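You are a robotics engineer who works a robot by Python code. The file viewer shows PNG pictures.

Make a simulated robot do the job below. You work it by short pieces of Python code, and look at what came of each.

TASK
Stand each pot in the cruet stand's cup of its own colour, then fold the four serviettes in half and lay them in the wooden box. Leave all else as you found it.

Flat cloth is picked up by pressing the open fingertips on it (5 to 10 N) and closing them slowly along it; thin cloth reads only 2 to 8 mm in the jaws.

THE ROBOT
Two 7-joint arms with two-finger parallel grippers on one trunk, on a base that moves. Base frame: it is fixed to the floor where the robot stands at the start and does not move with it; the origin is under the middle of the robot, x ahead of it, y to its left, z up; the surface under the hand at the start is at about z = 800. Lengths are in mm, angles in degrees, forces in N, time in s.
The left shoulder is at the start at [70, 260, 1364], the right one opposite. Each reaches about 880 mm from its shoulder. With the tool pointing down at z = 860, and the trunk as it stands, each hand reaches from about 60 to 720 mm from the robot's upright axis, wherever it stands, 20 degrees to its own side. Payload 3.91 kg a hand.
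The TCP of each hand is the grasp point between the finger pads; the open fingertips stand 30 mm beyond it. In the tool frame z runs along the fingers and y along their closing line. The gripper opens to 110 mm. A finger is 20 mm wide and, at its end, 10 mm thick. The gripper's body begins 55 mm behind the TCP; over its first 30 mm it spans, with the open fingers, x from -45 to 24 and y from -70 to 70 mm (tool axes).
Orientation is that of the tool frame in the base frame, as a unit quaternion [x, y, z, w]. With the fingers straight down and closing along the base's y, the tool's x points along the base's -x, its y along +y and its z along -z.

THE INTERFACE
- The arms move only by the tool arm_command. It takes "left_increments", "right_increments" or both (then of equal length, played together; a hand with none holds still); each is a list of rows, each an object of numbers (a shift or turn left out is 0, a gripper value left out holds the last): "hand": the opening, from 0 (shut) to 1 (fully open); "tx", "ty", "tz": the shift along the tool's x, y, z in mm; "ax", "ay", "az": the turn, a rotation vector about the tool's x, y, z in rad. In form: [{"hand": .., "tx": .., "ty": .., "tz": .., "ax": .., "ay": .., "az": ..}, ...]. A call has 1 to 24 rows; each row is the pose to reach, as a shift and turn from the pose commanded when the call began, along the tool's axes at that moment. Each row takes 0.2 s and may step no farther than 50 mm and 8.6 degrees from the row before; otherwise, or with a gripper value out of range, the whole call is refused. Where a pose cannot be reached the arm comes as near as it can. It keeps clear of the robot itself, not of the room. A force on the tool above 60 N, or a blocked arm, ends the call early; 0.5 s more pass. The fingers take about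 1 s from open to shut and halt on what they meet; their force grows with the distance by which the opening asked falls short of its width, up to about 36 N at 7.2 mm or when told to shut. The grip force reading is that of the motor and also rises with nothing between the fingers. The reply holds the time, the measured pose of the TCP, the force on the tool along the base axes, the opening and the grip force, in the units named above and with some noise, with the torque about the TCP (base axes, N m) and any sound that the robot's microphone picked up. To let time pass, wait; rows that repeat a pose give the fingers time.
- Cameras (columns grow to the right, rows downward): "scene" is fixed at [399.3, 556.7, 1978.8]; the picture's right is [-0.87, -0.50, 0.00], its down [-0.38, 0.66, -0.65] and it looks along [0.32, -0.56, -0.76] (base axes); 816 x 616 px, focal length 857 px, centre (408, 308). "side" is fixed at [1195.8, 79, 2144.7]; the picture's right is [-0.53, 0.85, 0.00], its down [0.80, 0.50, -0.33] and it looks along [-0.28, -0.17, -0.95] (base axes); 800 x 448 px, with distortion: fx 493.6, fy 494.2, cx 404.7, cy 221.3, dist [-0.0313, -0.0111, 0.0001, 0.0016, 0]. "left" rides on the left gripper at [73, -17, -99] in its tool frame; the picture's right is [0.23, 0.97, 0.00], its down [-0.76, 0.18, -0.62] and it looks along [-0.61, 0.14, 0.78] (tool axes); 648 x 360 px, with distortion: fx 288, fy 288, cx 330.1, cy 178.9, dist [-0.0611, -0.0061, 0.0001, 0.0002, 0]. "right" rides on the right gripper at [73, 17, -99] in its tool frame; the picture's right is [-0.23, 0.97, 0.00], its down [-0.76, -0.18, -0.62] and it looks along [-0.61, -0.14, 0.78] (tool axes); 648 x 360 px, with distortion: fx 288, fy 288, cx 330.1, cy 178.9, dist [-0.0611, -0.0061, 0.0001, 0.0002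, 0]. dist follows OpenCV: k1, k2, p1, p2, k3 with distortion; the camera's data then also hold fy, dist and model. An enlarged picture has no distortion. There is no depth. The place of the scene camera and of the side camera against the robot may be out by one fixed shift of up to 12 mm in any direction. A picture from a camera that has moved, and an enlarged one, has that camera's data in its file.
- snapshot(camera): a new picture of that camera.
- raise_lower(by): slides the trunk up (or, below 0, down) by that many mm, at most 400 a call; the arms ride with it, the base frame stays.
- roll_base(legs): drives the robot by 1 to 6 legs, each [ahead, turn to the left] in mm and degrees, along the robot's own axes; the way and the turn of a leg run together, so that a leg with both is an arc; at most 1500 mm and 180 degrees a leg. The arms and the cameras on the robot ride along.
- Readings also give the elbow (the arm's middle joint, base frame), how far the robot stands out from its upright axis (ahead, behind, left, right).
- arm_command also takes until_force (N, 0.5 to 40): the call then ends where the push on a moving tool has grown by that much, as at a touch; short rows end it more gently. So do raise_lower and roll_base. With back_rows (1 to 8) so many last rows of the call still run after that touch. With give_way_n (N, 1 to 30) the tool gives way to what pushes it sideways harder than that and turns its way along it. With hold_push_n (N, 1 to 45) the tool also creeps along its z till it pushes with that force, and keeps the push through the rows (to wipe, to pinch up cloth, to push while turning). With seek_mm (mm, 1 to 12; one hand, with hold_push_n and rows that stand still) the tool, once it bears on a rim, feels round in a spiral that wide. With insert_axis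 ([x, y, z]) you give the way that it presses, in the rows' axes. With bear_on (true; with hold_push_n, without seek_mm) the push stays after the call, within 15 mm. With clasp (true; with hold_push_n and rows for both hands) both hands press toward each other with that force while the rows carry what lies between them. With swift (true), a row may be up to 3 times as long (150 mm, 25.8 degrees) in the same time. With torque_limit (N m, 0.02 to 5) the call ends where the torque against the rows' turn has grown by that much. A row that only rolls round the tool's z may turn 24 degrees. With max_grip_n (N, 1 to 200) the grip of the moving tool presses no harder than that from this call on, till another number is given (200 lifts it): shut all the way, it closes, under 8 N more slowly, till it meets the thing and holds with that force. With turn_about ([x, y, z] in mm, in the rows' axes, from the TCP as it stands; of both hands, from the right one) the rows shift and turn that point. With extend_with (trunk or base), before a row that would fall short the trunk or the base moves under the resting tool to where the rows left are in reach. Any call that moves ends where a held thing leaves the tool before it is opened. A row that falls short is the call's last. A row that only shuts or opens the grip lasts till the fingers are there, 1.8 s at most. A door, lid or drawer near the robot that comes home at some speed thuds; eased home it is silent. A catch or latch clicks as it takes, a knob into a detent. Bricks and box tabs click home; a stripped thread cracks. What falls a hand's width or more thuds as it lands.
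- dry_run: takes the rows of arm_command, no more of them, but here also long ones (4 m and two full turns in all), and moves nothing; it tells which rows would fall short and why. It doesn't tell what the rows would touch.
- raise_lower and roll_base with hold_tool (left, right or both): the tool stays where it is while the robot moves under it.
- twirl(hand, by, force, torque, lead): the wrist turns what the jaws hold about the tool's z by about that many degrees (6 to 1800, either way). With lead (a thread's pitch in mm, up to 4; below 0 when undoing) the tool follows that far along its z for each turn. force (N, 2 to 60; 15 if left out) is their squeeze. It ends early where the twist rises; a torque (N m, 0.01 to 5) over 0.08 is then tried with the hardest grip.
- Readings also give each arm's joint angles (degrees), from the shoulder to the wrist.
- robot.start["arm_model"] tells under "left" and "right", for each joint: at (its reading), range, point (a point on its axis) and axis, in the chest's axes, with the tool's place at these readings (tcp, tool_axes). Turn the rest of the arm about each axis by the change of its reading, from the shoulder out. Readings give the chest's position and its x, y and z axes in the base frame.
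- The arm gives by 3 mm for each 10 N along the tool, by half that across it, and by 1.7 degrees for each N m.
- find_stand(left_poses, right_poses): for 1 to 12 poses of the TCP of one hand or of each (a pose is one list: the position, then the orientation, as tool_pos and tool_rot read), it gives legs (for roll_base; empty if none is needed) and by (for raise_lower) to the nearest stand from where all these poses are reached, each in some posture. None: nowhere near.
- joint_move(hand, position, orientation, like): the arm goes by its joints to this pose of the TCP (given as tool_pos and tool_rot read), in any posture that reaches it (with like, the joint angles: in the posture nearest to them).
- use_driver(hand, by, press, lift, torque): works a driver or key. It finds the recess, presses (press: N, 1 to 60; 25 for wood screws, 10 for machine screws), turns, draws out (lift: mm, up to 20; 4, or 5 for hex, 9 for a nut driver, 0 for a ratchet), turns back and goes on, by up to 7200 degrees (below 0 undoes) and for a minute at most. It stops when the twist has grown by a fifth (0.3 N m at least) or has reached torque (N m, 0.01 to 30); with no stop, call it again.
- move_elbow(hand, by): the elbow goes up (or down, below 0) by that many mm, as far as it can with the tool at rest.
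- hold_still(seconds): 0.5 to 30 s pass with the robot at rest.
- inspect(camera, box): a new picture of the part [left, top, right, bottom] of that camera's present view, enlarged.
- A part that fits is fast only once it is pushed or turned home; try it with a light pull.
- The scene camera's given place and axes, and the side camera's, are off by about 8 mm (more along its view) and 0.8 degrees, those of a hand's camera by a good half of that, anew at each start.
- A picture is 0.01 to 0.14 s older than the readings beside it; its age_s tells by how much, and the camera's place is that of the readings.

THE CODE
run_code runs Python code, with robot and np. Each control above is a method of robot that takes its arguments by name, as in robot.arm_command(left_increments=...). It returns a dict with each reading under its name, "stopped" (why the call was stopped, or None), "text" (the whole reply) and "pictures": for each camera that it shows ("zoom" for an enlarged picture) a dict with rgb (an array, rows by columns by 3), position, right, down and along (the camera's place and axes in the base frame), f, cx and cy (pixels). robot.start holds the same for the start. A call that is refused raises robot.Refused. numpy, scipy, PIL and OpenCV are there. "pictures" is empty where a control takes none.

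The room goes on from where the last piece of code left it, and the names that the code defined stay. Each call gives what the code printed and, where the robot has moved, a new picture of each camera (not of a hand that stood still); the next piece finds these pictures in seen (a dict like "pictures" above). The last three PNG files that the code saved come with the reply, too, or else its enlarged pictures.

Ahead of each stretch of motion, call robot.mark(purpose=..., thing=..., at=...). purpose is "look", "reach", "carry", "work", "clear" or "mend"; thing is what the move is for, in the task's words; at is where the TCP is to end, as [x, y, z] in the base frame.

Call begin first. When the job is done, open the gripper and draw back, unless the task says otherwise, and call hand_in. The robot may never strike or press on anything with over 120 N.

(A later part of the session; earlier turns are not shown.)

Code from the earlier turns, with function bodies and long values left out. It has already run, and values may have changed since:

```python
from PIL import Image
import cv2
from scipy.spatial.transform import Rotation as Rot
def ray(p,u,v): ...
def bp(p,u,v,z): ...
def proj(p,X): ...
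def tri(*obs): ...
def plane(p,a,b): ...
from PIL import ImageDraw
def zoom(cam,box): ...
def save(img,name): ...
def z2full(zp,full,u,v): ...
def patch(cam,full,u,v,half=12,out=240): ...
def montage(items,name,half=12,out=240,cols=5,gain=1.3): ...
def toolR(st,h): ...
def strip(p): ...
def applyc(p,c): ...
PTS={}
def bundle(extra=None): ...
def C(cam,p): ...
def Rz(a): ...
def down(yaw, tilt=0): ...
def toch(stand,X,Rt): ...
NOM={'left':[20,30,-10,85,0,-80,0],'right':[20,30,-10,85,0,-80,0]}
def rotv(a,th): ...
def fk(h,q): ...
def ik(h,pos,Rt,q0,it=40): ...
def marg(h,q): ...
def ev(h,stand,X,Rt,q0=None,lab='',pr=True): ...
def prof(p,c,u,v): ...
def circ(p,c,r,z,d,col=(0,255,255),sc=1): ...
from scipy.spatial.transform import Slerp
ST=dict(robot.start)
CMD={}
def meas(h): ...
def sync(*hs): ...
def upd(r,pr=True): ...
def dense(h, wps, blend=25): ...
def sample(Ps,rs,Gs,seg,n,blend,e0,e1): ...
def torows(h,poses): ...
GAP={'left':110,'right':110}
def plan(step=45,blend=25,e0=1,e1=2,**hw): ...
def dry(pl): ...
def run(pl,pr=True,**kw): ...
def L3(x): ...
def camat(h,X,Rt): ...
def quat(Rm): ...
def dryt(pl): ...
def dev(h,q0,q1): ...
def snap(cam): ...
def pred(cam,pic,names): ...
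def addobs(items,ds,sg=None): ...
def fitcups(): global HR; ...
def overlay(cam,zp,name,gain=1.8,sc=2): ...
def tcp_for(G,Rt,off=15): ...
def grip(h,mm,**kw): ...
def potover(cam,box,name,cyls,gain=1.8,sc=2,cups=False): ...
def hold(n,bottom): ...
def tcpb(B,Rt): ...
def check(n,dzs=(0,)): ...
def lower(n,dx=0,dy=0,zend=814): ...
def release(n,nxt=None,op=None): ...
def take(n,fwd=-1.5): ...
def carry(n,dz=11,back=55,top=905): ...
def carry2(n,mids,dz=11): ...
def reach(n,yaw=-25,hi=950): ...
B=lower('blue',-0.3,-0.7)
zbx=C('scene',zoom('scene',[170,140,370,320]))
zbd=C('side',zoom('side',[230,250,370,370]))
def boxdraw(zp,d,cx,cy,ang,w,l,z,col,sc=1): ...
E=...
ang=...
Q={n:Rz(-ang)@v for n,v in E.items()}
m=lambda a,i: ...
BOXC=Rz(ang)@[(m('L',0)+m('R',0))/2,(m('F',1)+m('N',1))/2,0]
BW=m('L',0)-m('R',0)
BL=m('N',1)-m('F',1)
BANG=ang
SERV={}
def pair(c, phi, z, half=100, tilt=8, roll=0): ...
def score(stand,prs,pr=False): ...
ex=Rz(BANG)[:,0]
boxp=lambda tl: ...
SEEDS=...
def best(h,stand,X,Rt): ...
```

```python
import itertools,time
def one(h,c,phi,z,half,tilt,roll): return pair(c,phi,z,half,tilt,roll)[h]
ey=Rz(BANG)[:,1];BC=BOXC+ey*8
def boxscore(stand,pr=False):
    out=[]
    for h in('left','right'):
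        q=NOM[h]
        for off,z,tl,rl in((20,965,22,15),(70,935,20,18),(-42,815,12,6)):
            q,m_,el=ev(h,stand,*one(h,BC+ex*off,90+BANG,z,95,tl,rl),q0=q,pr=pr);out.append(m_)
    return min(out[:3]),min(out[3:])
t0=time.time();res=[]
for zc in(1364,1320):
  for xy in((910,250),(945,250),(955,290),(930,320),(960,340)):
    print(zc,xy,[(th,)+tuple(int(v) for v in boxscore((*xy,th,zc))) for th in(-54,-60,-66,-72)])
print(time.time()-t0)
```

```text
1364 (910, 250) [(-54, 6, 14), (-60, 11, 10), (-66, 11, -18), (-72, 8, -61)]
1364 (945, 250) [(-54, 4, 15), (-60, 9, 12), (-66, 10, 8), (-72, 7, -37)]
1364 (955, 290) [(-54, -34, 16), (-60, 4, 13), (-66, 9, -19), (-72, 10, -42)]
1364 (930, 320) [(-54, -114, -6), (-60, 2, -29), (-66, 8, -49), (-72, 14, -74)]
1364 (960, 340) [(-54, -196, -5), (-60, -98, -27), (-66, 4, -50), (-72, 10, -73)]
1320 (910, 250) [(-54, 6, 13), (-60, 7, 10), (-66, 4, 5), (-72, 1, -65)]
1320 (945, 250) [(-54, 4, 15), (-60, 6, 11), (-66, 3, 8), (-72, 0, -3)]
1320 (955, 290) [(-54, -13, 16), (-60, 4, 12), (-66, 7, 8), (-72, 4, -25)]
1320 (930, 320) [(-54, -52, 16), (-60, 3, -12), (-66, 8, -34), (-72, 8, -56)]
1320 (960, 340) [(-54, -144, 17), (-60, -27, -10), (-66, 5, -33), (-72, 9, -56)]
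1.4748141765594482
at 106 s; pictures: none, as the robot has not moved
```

```python
def curstand():
    cp=ST['chest position'];ax=np.array(ST['chest axes']);return (cp[0],cp[1],np.degrees(np.arctan2(ST['chest axes'][1][0],ST['chest axes'][0][0])),cp[2])
print(curstand(),ST['robot x, y, heading'])
def rel(P_,stand,cur=None):
    cur=cur or curstand();A=Rz(cur[2]-stand[2])
    return {h:(A@(P_[h][0]-[stand[0],stand[1],0])+[cur[0],cur[1],0],A@P_[h][1]) for h in P_}
def dryseq(seq,ops=None):
    r=robot.dry_run(**{h+'_increments':torows(h,[(P_[h][0],P_[h][1],None) for P_ in seq]) for h in seq[0]});return r['text']
A_=curstand();SB=(925,238,-58,1364)
def pair2(c,phi,z,half,tl,tr,roll):
    return {'left':one('left',c,phi,z,half,tl,roll),'right':one('right',c,phi,z,half,tr,roll)}
HALF=98
def layseq():
    ph=90+BANG
    return [pair2(BC+ex*10,ph,972,HALF,26,16,15),pair2(BC+ex*66,ph,940,HALF,24,16,16),pair2(BC+ex*20,ph,880,HALF,18,14,12),pair2(BC-ex*42,ph,818,HALF,12,12,6),pair2(BC-ex*50,ph,900,HALF,20,14,10)]
for P_ in layseq(): score(SB,[P_],pr=True)
c,a=SERV['pink'];SP=(A_[0],A_[1],-78,1364)
pre=rel(pair2(c+[0,30,0],a,935,HALF,5,5,22),SP);pin=rel(pair2(c,a,804,HALF,5,5,0),SP);up=rel(pair2(c,a,945,HALF,8,8,24),SP)
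p,Rm=CMD['right'];first={'left':CMD['left'],'right':(p+[-50,-3,45],Rm)}
hi=rel(layseq()[0],SB)
cm=(up['left'][0]+up['right'][0]+hi['left'][0]+hi['right'][0])/4
mid=pair2(cm,A_[2]+90+25,960,HALF,17,12,22)
seq=[first,pre,pin,up,mid]+[rel(P_,SB) for P_ in layseq()]
for P_ in seq[1:5]: score(A_,[P_],pr=True)
print(dryseq(seq))
```

```text
(743.6, 524.7, np.float64(1.3065092972215215), 1362.8) [746.4, 524.1, -1.2]
 left [1183.7 -216.7  998. ] err 0 marg 15 [  30.   -1.  -53.   99.    0. -100.   20.] elbow [1264.  123. 1048.]
 right [1194.  -417.3  999.9] err 0 marg 13 [ 41. -10. -11.  68.  15. -88.  31.] elbow [ 940. -147. 1101.]
 left [1239.1 -214.7  966.3] err 0 marg 20 [ 28.   2. -47.  95.   0. -95.  14.] elbow [1278.  143. 1040.]
 right [1249.5 -414.4  967.7] err 0 marg 10 [ 46. -13. -11.  51.   5. -76.  43.] elbow [ 968. -155. 1130.]
 left [1194.9 -220.   907.9] err 0 marg 19 [ 26.  -4. -48.  84.   0. -91.  16.] elbow [1239.  132. 1037.]
 right [1205.5 -417.7  908.5] err 0 marg 13 [ 43. -10. -10.  48.   6. -73.  39.] elbow [ 947. -153. 1111.]
 left [1136.1 -226.2  847.2] err 0 marg 11 [ 25. -12. -45.  67.  -4. -84.  20.] elbow [1190.  114. 1043.]
 right [1146.6 -421.9  847.2] err 0 marg 16 [ 40.  -7.  -9.  44.   7. -71.  34.] elbow [ 924. -156. 1096.]
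 left [1126.  -222.7  927.8] err 0 marg 15 [ 27.  -8. -54.  85.   1. -93.  23.] elbow [1216.  119. 1042.]
 right [1136.6 -421.5  928.7] err 0 marg 17 [ 35.  -6.  -9.  67.  14. -85.  27.] elbow [ 907. -140. 1074.]
 left [1252.4  678.1  962.7] err 0 marg 13 [  10.  -10.   -5.  110.   -8. -100.  -89.] elbow [ 907.  722. 1002.]
 right [1220.1  484.8  962.7] err 0 marg 3 [  32.    8.  -66.  104.   27. -112.  139.] elbow [1033.  247. 1050.]
 left [1292.9  670.7  833.9] err 0 marg 16 [ 27.  -7.   1.  64. -43. -92. -55.] elbow [1008.  747. 1043.]
 right [1260.6  477.3  833.9] err 0 marg 12 [ 26. -11. -37.  64.  44. -96.  94.] elbow [1003.  358. 1043.]
 left [1281.3  674.2  972.1] err 0 marg 9 [ 14. -14.   1. 106. -10. -99. -94.] elbow [ 929.  698. 1014.]
 right [1249.   480.9  972.1] err 0 marg 2 [  36.    7.  -66.  100.   27. -113.  138.] elbow [1053.  254. 1064.]
 left [1253.4  613.9  986.6] err 0 marg 17 [ 15.  -2. -26. 111.  -6. -98. -35.] elbow [ 930.  765. 1004.]
 right [1341.2  435.8  987.2] err 0 marg 17 [ 31.   3. -41.  92.  34. -98.  73.] elbow [1035.  275. 1051.]
every row is in reach
at 106 s; pictures: scene, side
```

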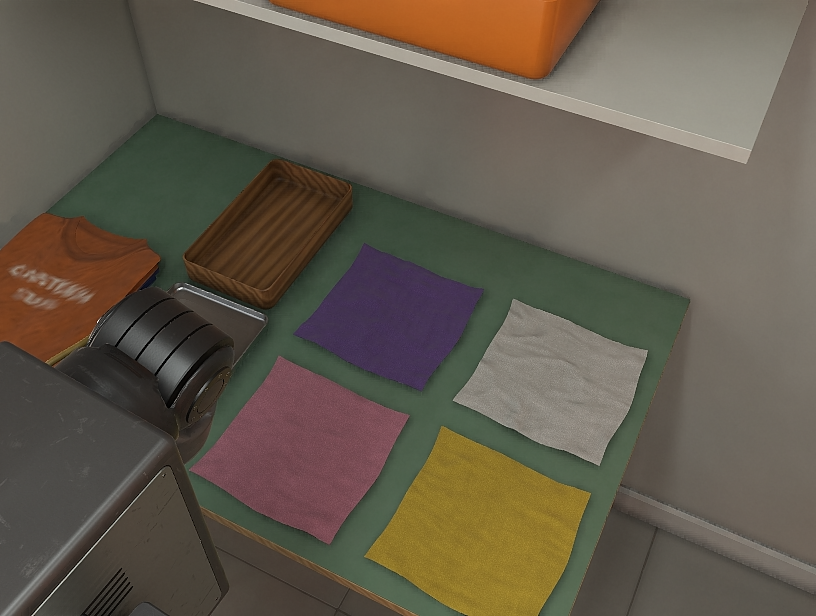

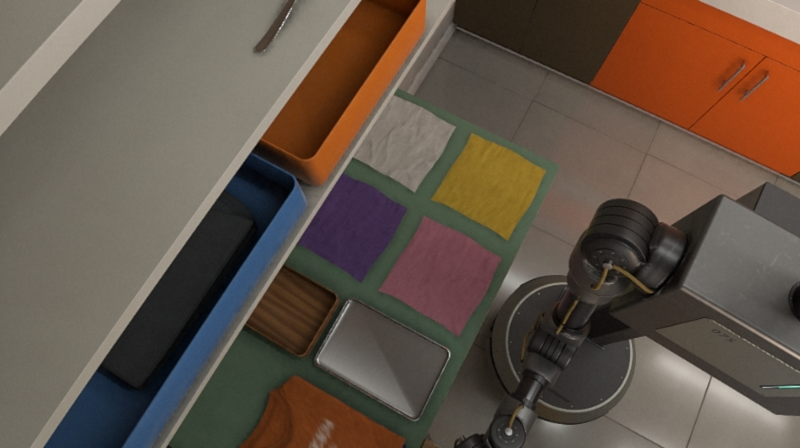

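```python
def curstand():
    cp=ST['chest position'];x=ST['chest axes'][0];return (cp[0],cp[1],float(np.degrees(np.arctan2(x[1],x[0]))),cp[2])
A_=curstand();print(A_);OPEN=44
c,a=SERV['pink'];SP=(A_[0],A_[1],-73,1364)
pre=rel(pair2(c+[-6,25,0],a,915,HALF,5,5,20),SP)
pR,RR=CMD['right'];pL,RL=CMD['left']
wl=[((pL*2+pre['left'][0])/3,Slerp([0,1],Rot.from_matrix([RL,pre['left'][1]]))(0.2).as_matrix(),90),(pre['left'][0],pre['left'][1],OPEN)]
wr=[(pR+[-70,-3,58],RR,GAP['right']),(pre['right'][0],pre['right'][1],OPEN)]
pl=plan(left=wl,right=wr,step=44,blend=30);t_=dryt(pl);print(t_,pre,len(pl['left']))
if 'every' in t_:
    robot.mark(purpose='clear',thing='blue pot',at=L3(pre['right'][0]));run(pl,max_grip_n=200)
    zst=zoom('left',[0,0,648,360])
```

```text
(743.6, 524.7, -1.3065092972215215, 1362.8)
every row is in reach {'left': (array([1272.1,  601.8,  943.1]), array([[ 0.3,  0.9,  0.3],
       [ 0.9, -0.3, -0.2],
       [-0.1,  0.3, -0.9]])), 'right': (array([1214.4,  414.4,  943.1]), array([[ 0.3,  0.9,  0.3],
       [ 0.9, -0.3, -0.2],
       [-0.1,  0.3, -0.9]]))} 18
t 109.9 stopped None base [746.4, 524.1, -1.2]
  left [1272.5, 602.0, 943.3] F [-0.2, 0.4, 0.0] gap 43.7 grip 0.3 q [60, 21, -77, 95, -74, -40, 44] elb [1139.0, 884.0, 1185.0]
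  right [1214.1, 414.4, 942.9] F [0.1, -0.1, -0.2] gap 45.4 grip 0.0 q [40, 14, -82, 103, 60, -115, 125] elb [1049.0, 193.0, 1078.0]
   left joints allow a turn about the tool's z of: [240.0, -130.0] | right joints allow a turn about the tool's z of: [40.0, -120.0] | stops so far: 2
at 110 s; pictures: scene, right, left, side, 235_zoom.png
```

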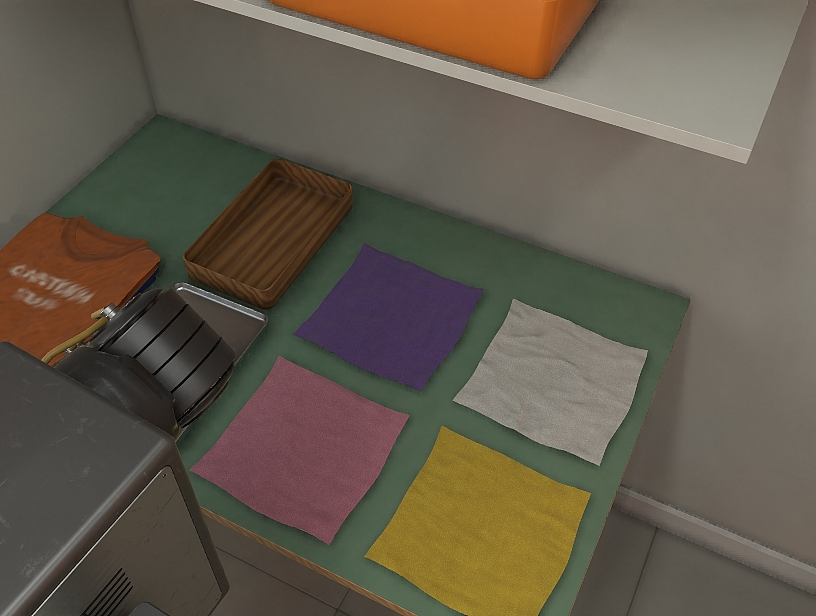

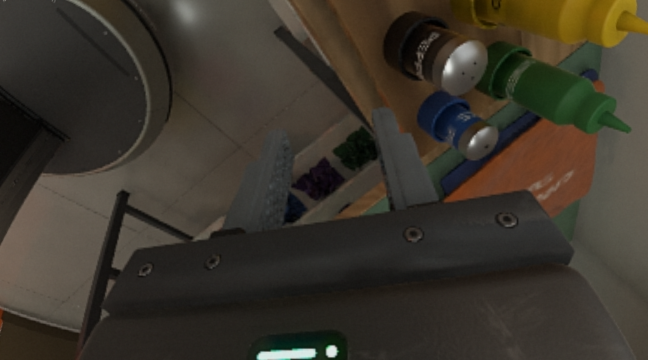

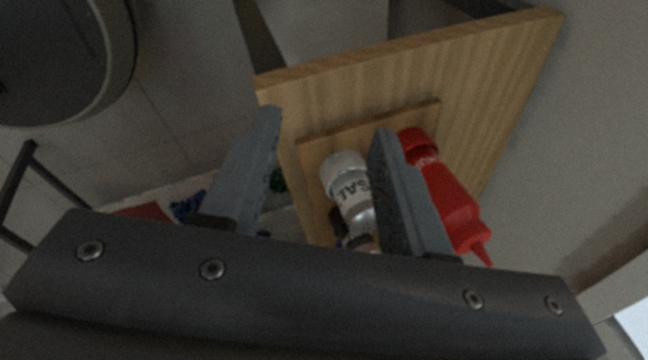

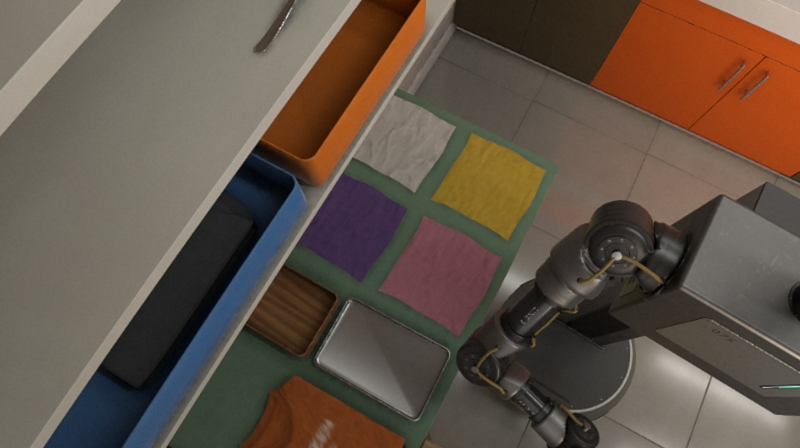

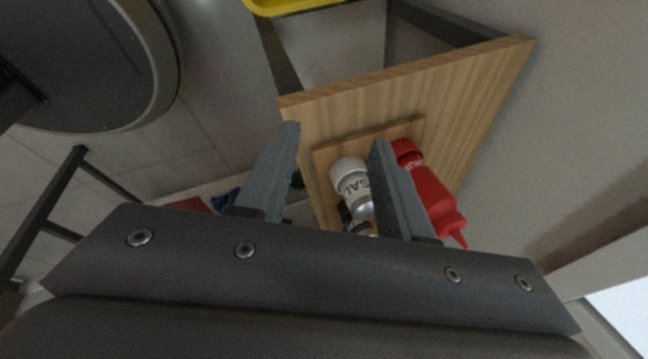

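```python
def drive(legs):
    r=upd(robot.roll_base(legs=[[float(a),float(b)] for a,b in legs]));sync();return r
robot.mark(purpose='reach',thing='pink serviette',at=L3(SERV['pink'][0]+[0,25,140]))
drive([[0,-71.7]]);print(curstand())
```

```text
t 113.5 stopped None base [742.3, 525.5, -71.5]
  left [996.6, 53.3, 943.4] F [0.2, 0.2, 0.0] gap 43.7 grip 0.0 q [60, 21, -77, 95, -74, -40, 43] elb [1216.0, 275.0, 1185.0]
  right [800.5, 45.0, 942.8] F [-0.1, 0.2, -0.3] gap 45.4 grip 0.1 q [40, 14, -81, 104, 60, -115, 125] elb [536.0, 125.0, 1077.0]
   stops so far: 2
(744.1, 524.6, -71.4092284938256, 1362.6)
at 113 s; pictures: scene, right, left, side
```

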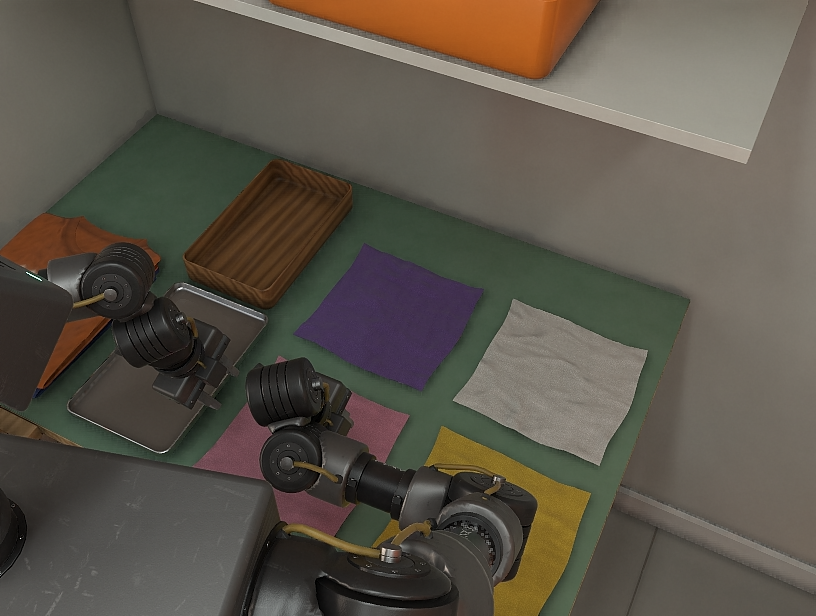

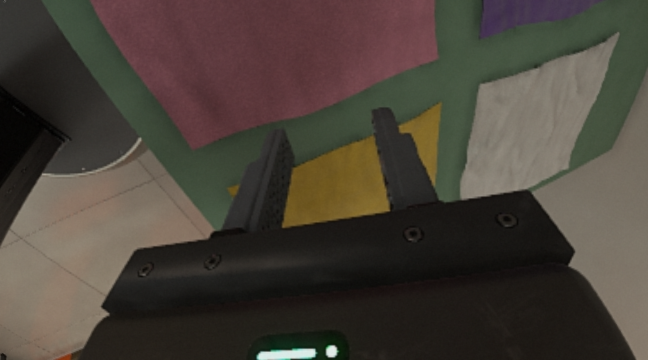

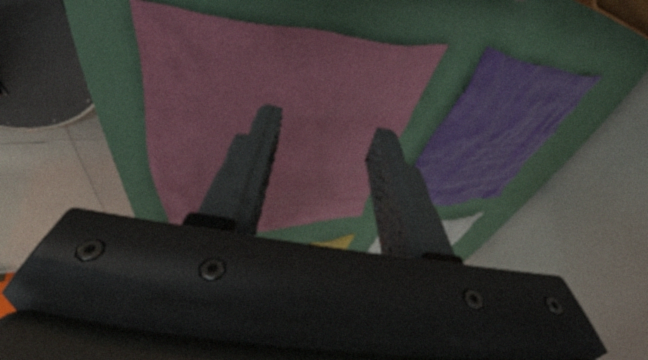

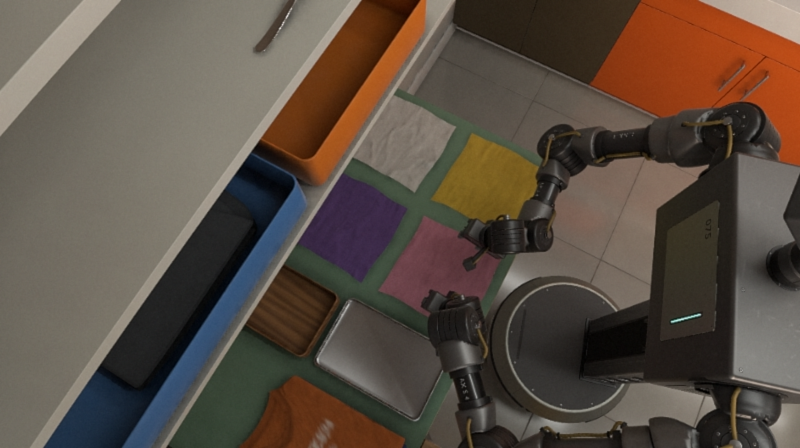

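```python
R3=snap('right');L3_=snap('left')
items=pred('right',R3,['pink3','pink4'])+pred('left',L3_,['pink1','pink2'])
montage(items,'m1.png',gain=1.6,cols=4)
c,a=SERV['pink'];pin=pair2(c,a,810,HALF,4,4,0);ab=pair2(c,a,840,HALF,4,4,4)
pl=plan(left=[ab['left'],pin['left']],right=[ab['right'],pin['right']],step=35,blend=20);print(dryt(pl))
up=pair2(c,a+10,945,HALF,8,8,24)
print(dryseq([ab,pin,pair2(c,a,870,HALF,5,5,10),up]))
```

```text
every row is in reach
every row is in reach
at 113 s; pictures: scene, side, m1.png
```

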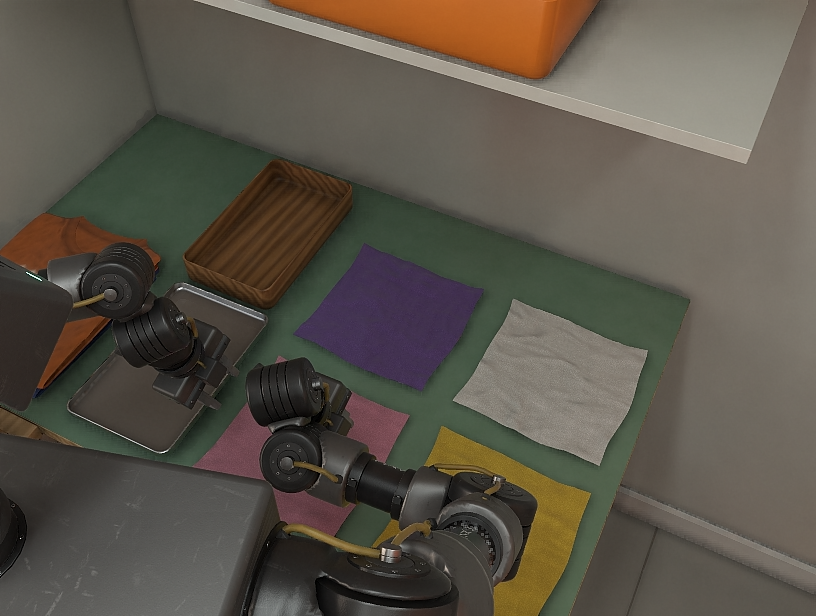

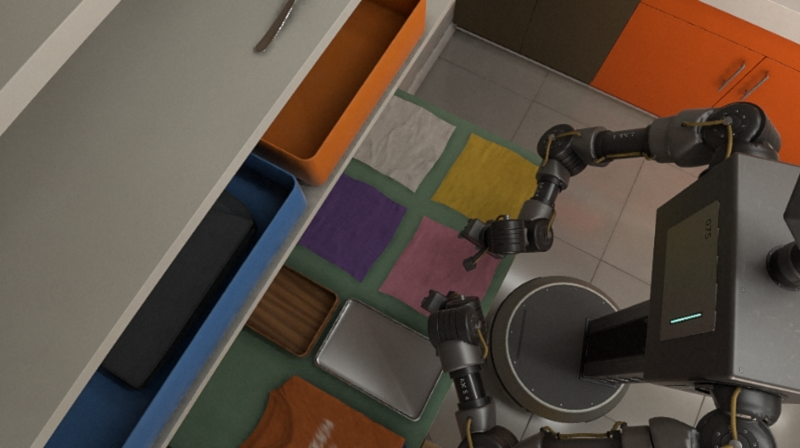

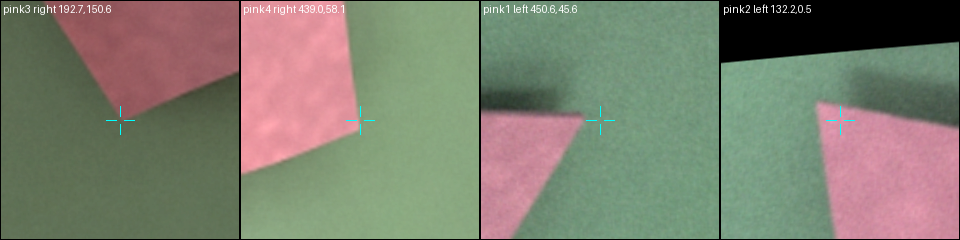

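```python
def descend(n,dl=(0,0),dr=(0,0),tl=4,tr=4,via=None):
    c,a=SERV[n];pin=pair2(c,a,808,HALF,tl,tr,0);ab=pair2(c,a,838,HALF,tl,tr,3)
    off={'left':np.r_[dl,0],'right':np.r_[dr,0]}
    w={h:([(*via_[h],OPEN) for via_ in via] if via else [])+[(ab[h][0]+off[h],ab[h][1],OPEN),(pin[h][0]+off[h],pin[h][1],OPEN)] for h in off}
    pl=plan(step=38,blend=18,e1=3,**w);t_=dryt(pl);print(t_)
    if 'every' in t_:
        robot.mark(purpose='reach',thing=n+' serviette',at=L3(pin['right'][0]));run(pl);return True
def both(rows,**kw):
    r=upd(robot.arm_command(left_increments=rows,right_increments=rows,**kw));
    for h in('left','right'): CMD[h]=(meas(h)[0],CMD[h][1])
    return r
if descend('pink',dl=(0,1)):
    robot.mark(purpose='work',thing='pink serviette',at=L3(CMD['right'][0]-[0,0,5]))
    both([{'tz':0.0}]*5,hold_push_n=7)
```

```text
every row is in reach
t 115.1 stopped None base [742.3, 525.6, -71.5]
  left [988.6, 13.1, 838.4] F [0.3, 0.1, 0.0] gap 43.7 grip 0.0 q [62, 1, -87, 42, -68, -17, 19] elb [1094.0, 216.0, 1186.0]
  right [792.7, 8.0, 837.1] F [0.0, 0.0, 0.0] gap 45.4 grip 0.0 q [25, -4, -38, 70, 60, -101, 84] elb [621.0, 220.0, 1032.0]
   left joints allow a turn about the tool's z of: [230.0, -260.0] | right joints allow a turn about the tool's z of: [110.0, -360.0] | stops so far: 2
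t 116.7 stopped None base [742.3, 525.5, -71.5]
  left [988.4, 13.5, 831.9] F [2.1, 2.1, 7.5] gap 43.8 grip 0.4 q [62, 0, -87, 39, -67, -16, 17] elb [1087.0, 215.0, 1184.0]
  right [792.3, 7.4, 831.7] F [-1.2, -1.4, 7.5] gap 43.4 grip 0.0 q [24, -5, -36, 69, 59, -99, 84] elb [626.0, 224.0, 1031.0]
   left joints allow a turn about the tool's z of: [230.0, -260.0] | right joints allow a turn about the tool's z of: [110.0, -360.0] | stops so far: 2
at 117 s; pictures: scene, right, left, side
```

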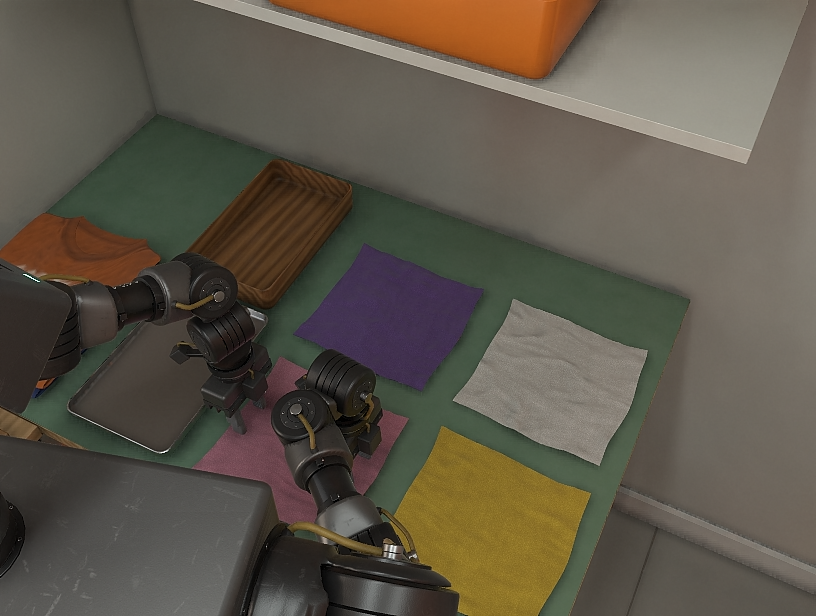

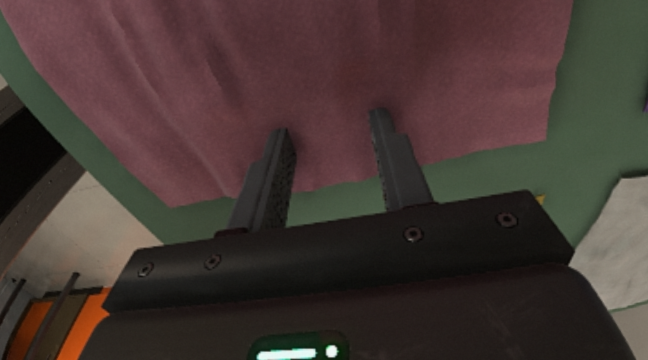

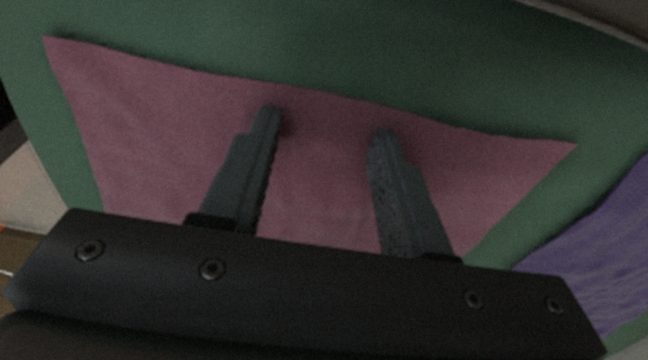

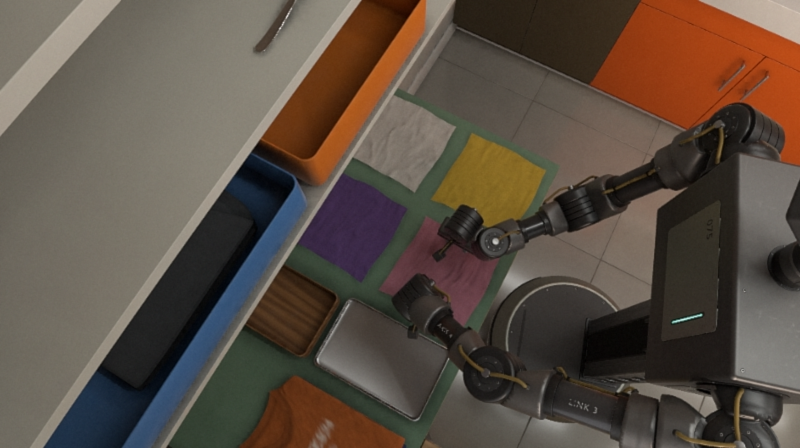

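```python
def pinch():
    r=both([{'hand':g/110} for g in(38,32,26,20,14,7,0,0)],hold_push_n=7);GAP['left']=GAP['right']=0;print(ST['left_moment'],ST['right_moment']);return r
pinch()
```

```text
t 124.5 stopped None base [742.3, 525.5, -71.5]
  left [987.6, 12.9, 832.0] F [0.1, 0.4, 6.8] gap 2.2 grip 36.0 q [62, -1, -87, 38, -67, -16, 17] elb [1085.0, 214.0, 1184.0]
  right [792.2, 7.5, 831.7] F [-0.3, -0.8, 6.7] gap 8.6 grip 13.3 q [24, -5, -36, 69, 59, -99, 84] elb [626.0, 223.0, 1032.0]
   left joints allow a turn about the tool's z of: [230.0, -260.0] | right joints allow a turn about the tool's z of: [110.0, -360.0] | stops so far: 2
[-0.07, 0.0, 0.02] [0.03, -0.01, -0.02]
at 125 s; pictures: scene, right, left, side
```

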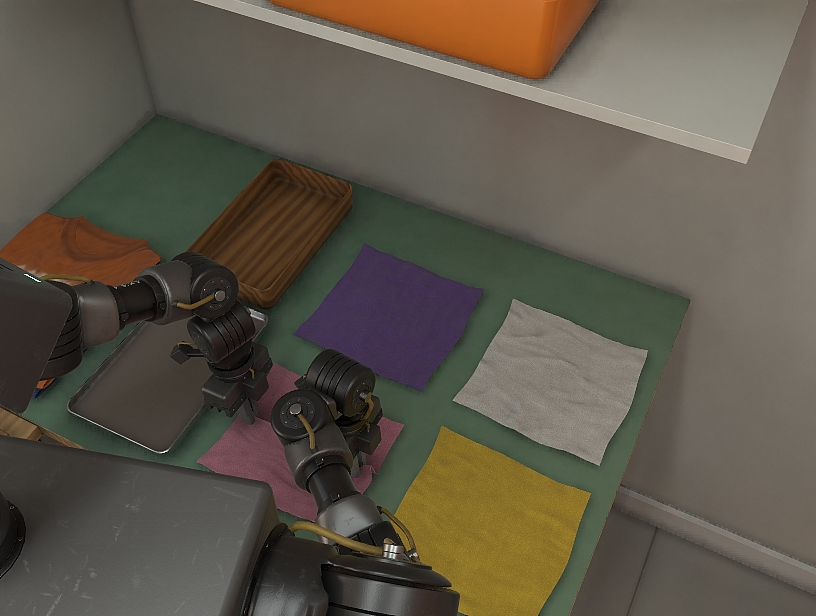

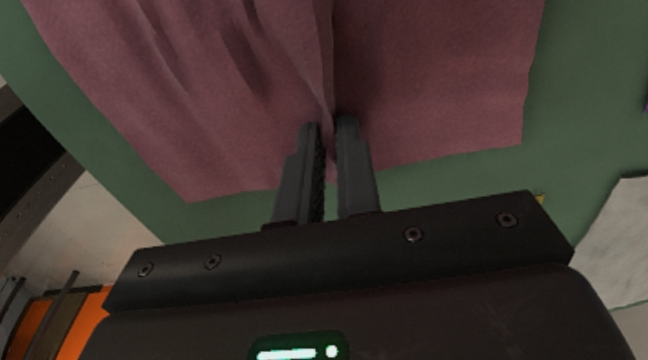

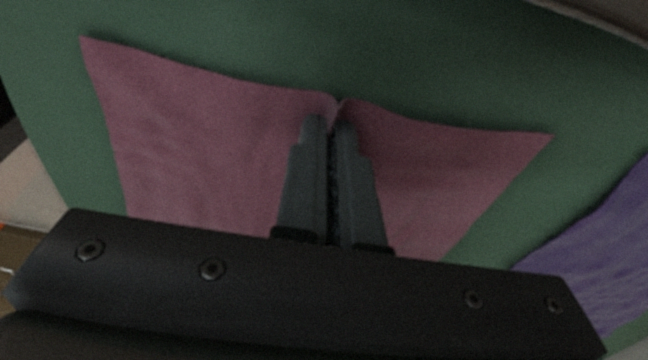

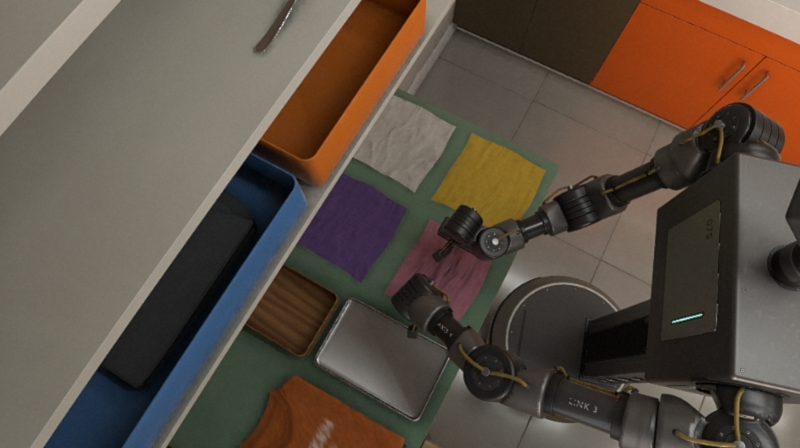

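```python
r=upd(robot.arm_command(right_increments=[{'hand':0.0}],max_grip_n=200))
def topview(cam,cx,cy,half,z,name=None,res=2,pic=None,gain=1.5,lines=()):
    full=snap(cam) if pic is None else pic;p=C(cam,full);n=int(2*half*res)
    g=(np.arange(n)+.5)/res-half;XX,YY=np.meshgrid(cx-g,cy+g)   # as seen by the robot: far (-y) is up, +x is left
    X=np.stack([XX,YY,0*XX+z],-1)-p['position'];zz=X@p['along'];x=X@p['right']/zz;y=X@p['down']/zz
    if 'dist' in p:
        k1,k2,p1,p2,k3=p['dist'];r2=x*x+y*y;s_=1+k1*r2+k2*r2*r2;x,y=x*s_+2*p1*x*y+p2*(r2+2*x*x),y*s_+p1*(r2+2*y*y)+2*p2*x*y
        x[r2>2.6]=99
    im=cv2.remap(np.ascontiguousarray(full['rgb']),(p['f']*x+p['cx']).astype(np.float32),(p.get('fy',p['f'])*y+p['cy']).astype(np.float32),cv2.INTER_CUBIC)
    im=Image.fromarray(np.clip(im*gain,0,255).astype(np.uint8));d=ImageDraw.Draw(im)
    for ln in lines: d.line([((cx-q[0]+half)*res,(q[1]-cy+half)*res) for q in ln],fill=(0,255,255))
    if name: im.save(name)
    return im
for h,pts in(('left',((79,37),(553,135))),('right',((188,202),(522,143)))):
    p=C(h,snap(h));print(h,[bp(p,*uv,804) for uv in pts],meas(h)[0])
```

```text
t 124.8 stopped None base [742.3, 525.5, -71.5]
  left [987.6, 12.9, 832.0] F [0.3, 0.4, 6.7] gap 2.2 grip 35.8 q [62, -1, -87, 38, -67, -16, 17] elb [1085.0, 214.0, 1184.0]
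  right [792.2, 7.5, 831.7] F [-0.4, -0.7, 6.8] gap 8.6 grip 12.1 q [24, -5, -36, 69, 59, -99, 84] elb [626.0, 223.0, 1032.0]
   right joints allow a turn about the tool's z of: [110.0, -360.0] | stops so far: 2
left [array([1010.1,  120.8,  804. ]), array([1017. ,  -92.4,  804. ])] [987.6  12.9 832. ]
right [array([761.3, 110.1, 804. ]), array([763.9, -96.7, 804. ])] [792.2   7.5 831.7]
at 125 s; pictures: scene, side
```

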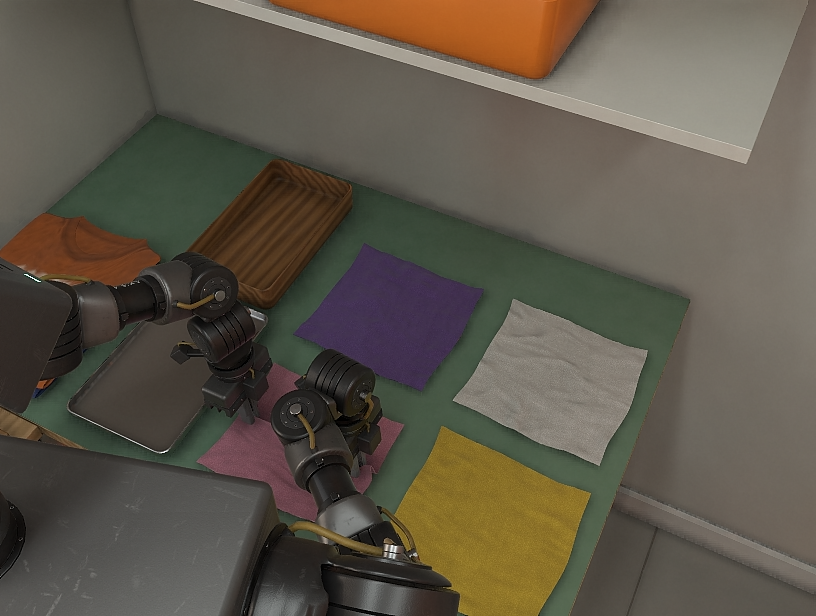

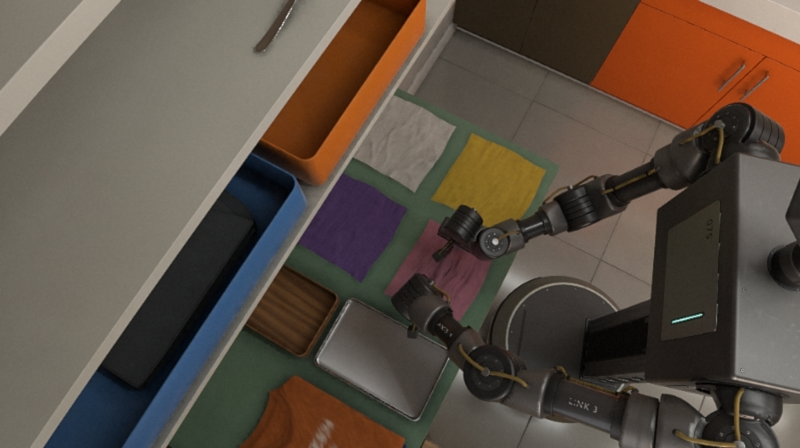

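```python
r=upd(robot.arm_command(right_increments=[{'hand':0.0}]*4,max_grip_n=36))
z1=zoom('right',[260,70,410,190]);save(np.clip(z1['rgb']*2,0,255),'a.png')
z2=zoom('left',[260,70,410,190]);save(np.clip(z2['rgb']*2,0,255),'b.png')
```

```text
t 125.7 stopped None base [742.3, 525.5, -71.5]
  left [987.6, 12.9, 832.0] F [0.2, 0.4, 6.7] gap 2.2 grip 35.7 q [62, -1, -87, 38, -67, -16, 17] elb [1085.0, 214.0, 1184.0]
  right [792.2, 7.5, 831.7] F [-0.4, -0.8, 6.7] gap 8.6 grip 13.1 q [24, -5, -36, 69, 59, -99, 84] elb [626.0, 223.0, 1032.0]
   right joints allow a turn about the tool's z of: [110.0, -360.0] | stops so far: 2
at 126 s; pictures: scene, side, a.png, b.png
```

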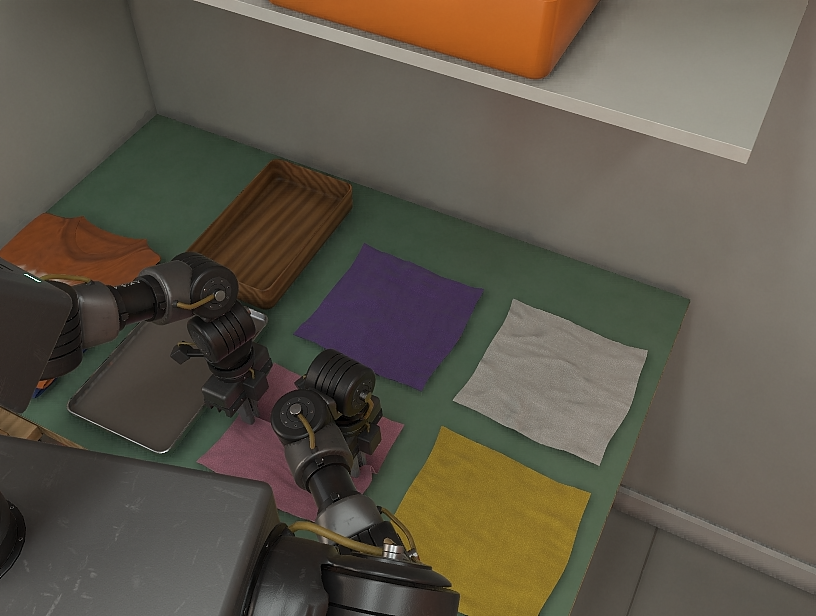

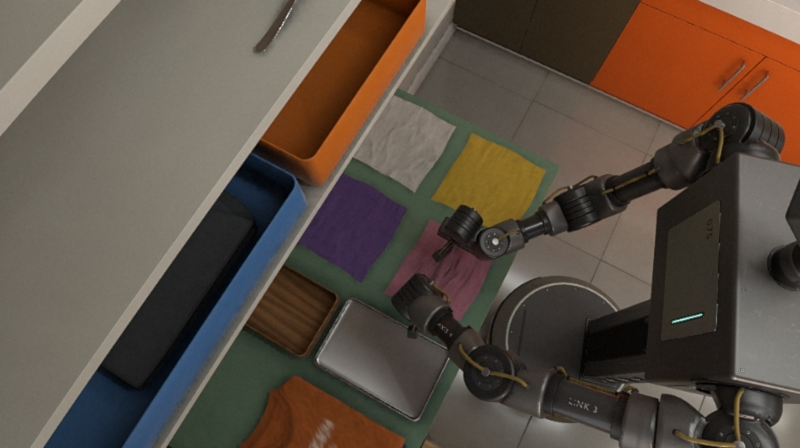

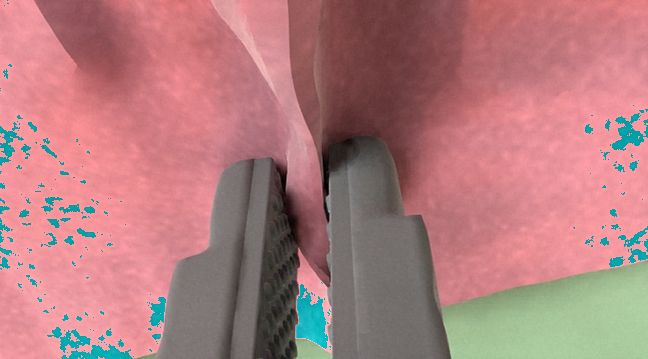

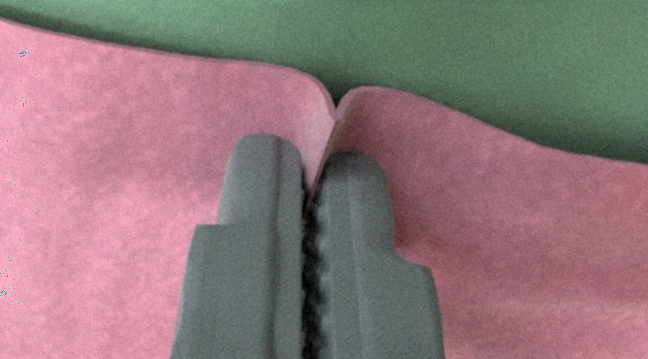

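```python
robot.mark(purpose='mend',thing='pink serviette (right pinch not shut)',at=L3(meas('right')[0]))
r=upd(robot.arm_command(right_increments=[{'hand':13/110},{'hand':0.0},{'hand':0.0}],max_grip_n=200,hold_push_n=6))
CMD['right']=(meas('right')[0],CMD['right'][1])
z1=zoom('right',[260,70,410,190]);save(np.clip(z1['rgb']*1.8,0,255),'a.png')
```

```text
t 131.5 stopped None base [742.3, 525.5, -71.5]
  left [987.6, 12.9, 832.0] F [0.0, 0.3, 5.6] gap 2.2 grip 36.6 q [62, -1, -87, 38, -68, -16, 17] elb [1085.0, 214.0, 1184.0]
  right [792.0, 7.9, 831.7] F [-1.6, 0.9, 7.7] gap 7.0 grip 17.4 q [24, -5, -36, 69, 59, -99, 84] elb [625.0, 224.0, 1031.0]
   right joints allow a turn about the tool's z of: [110.0, -360.0] | stops so far: 2
at 132 s; pictures: scene, side, a.png
```

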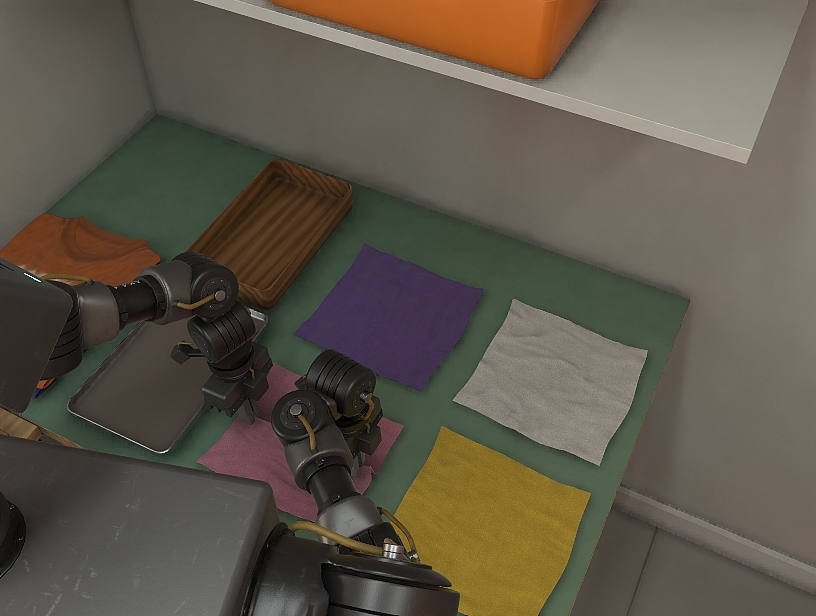

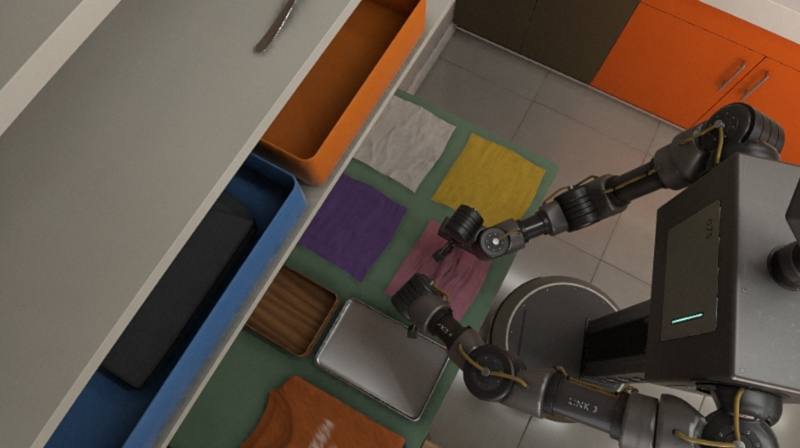

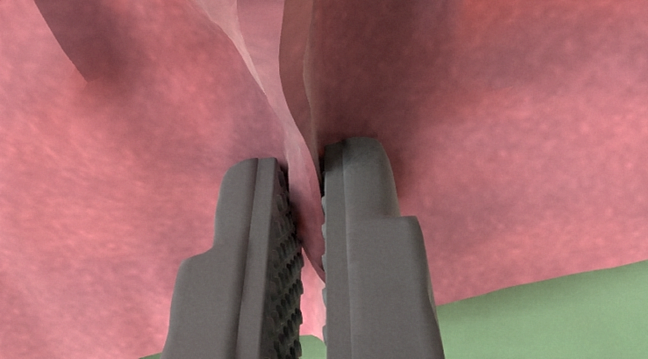

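```python
c,a=SERV['pink']
def goto2(seq,step=35,blend=20,e0=1,e1=2,ops=None,purpose=None,thing=None,dryrun=True,**kw):
    w={h:[(P_[h][0],P_[h][1],None if ops is None else ops[i]) for i,P_ in enumerate(seq)] for h in('left','right')}
    pl=plan(step=step,blend=blend,e0=e0,e1=e1,**w)
    if dryrun:
        t_=dryt(pl);print(t_,len(pl['left']))
        if 'every' not in t_: return None
    if purpose: robot.mark(purpose=purpose,thing=thing,at=L3(seq[-1]['right'][0]))
    return run(pl,**kw)
r=goto2([pair2(c,a,850,HALF,5,5,6)],step=20,purpose='work',thing='pink serviette')
```

```text
every row is in reach 4
t 132.8 stopped None base [742.3, 525.5, -71.5]
  left [988.9, 15.9, 876.8] F [0.3, 0.3, -0.4] gap 2.2 grip 36.0 q [62, 8, -83, 61, -70, -24, 28] elb [1144.0, 230.0, 1190.0]
  right [792.4, 11.0, 876.9] F [-0.2, 0.0, -0.1] gap 6.2 grip 14.4 q [28, 4, -54, 81, 64, -109, 94] elb [583.0, 190.0, 1038.0]
   left joints allow a turn about the tool's z of: [240.0, -230.0] | right joints allow a turn about the tool's z of: [90.0, -110.0] | stops so far: 2
at 133 s; pictures: scene, right, left, side
```

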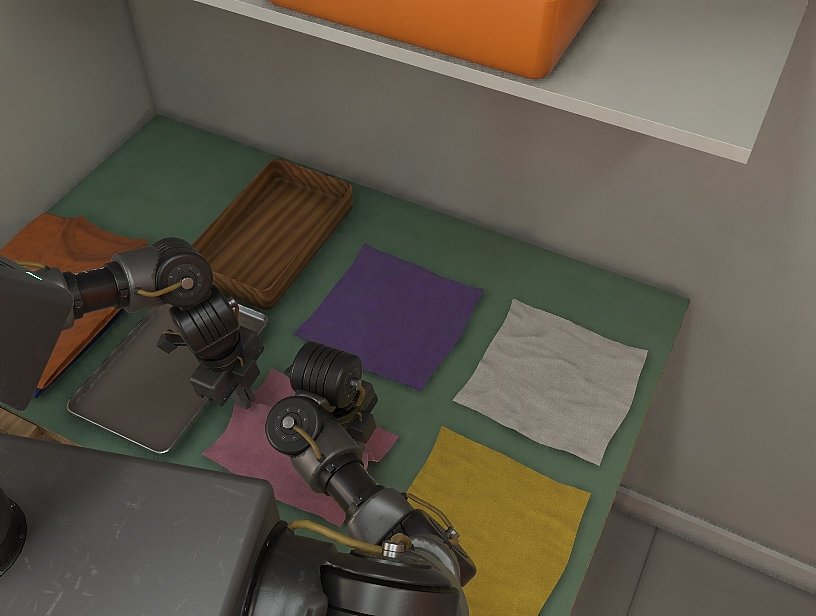

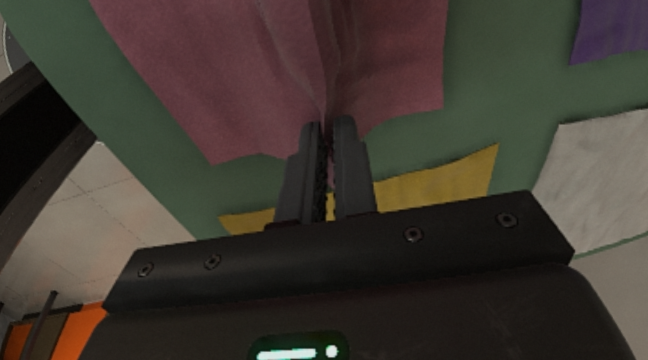

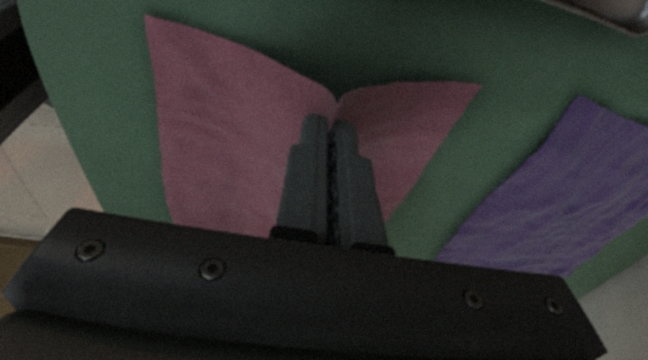

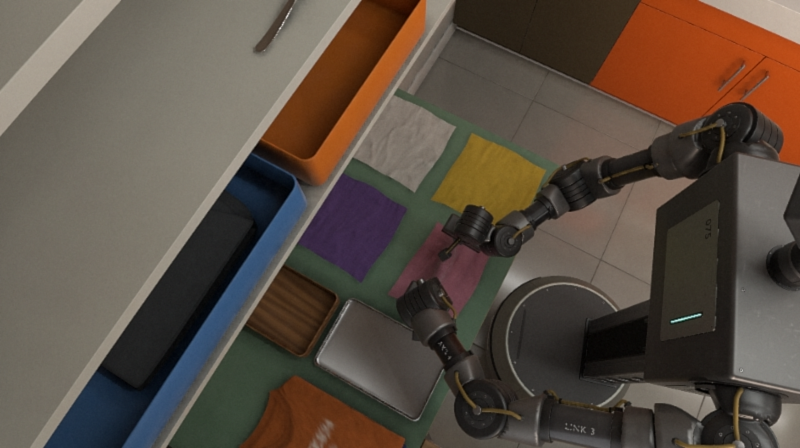

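```python
def tipsof(P_): return {h:P_[h][0]+P_[h][1][:,2]*30 for h in P_}
def liftseq(n,zlo=915):
    c,a=SERV[n];cs=curstand();hi=rel(layseq()[0],SB);t=tipsof(hi);c1=(t['left']+t['right'])/2;v=t['left']-t['right'];a1=np.degrees(np.arctan2(v[1],v[0]))
    seq=[pair2(c,a,zlo,HALF,7,7,18)]
    for s_ in(0.2,0.4,0.6,0.8,1.0):
        seq.append(pair2(c+(c1-c)*s_,a+(a1-a)*s_,zlo+(972-zlo)*min(1,s_*1.6),HALF,7+19*s_,7+9*s_,22-7*s_))
    return seq
r=goto2(liftseq('pink'),step=30,purpose='work',thing='pink serviette')
```

```text
every row is in reach 19
t 137.1 stopped None base [742.3, 525.5, -71.5]
  left [890.0, 22.5, 994.5] F [0.5, 0.0, -0.4] gap 2.2 grip 35.5 q [86, -6, -112, 92, -73, -34, 157] elb [1064.0, 167.0, 1323.0]
  right [853.5, -174.9, 996.8] F [-0.1, 0.2, -0.2] gap 7.0 grip 16.2 q [41, -10, -12, 68, 21, -88, 25] elb [673.0, 148.0, 1100.0]
   left joints allow a turn about the tool's z of: [190.0, -20.0] | right joints allow a turn about the tool's z of: [80.0, -360.0] | stops so far: 2
at 137 s; pictures: scene, right, left, side
```

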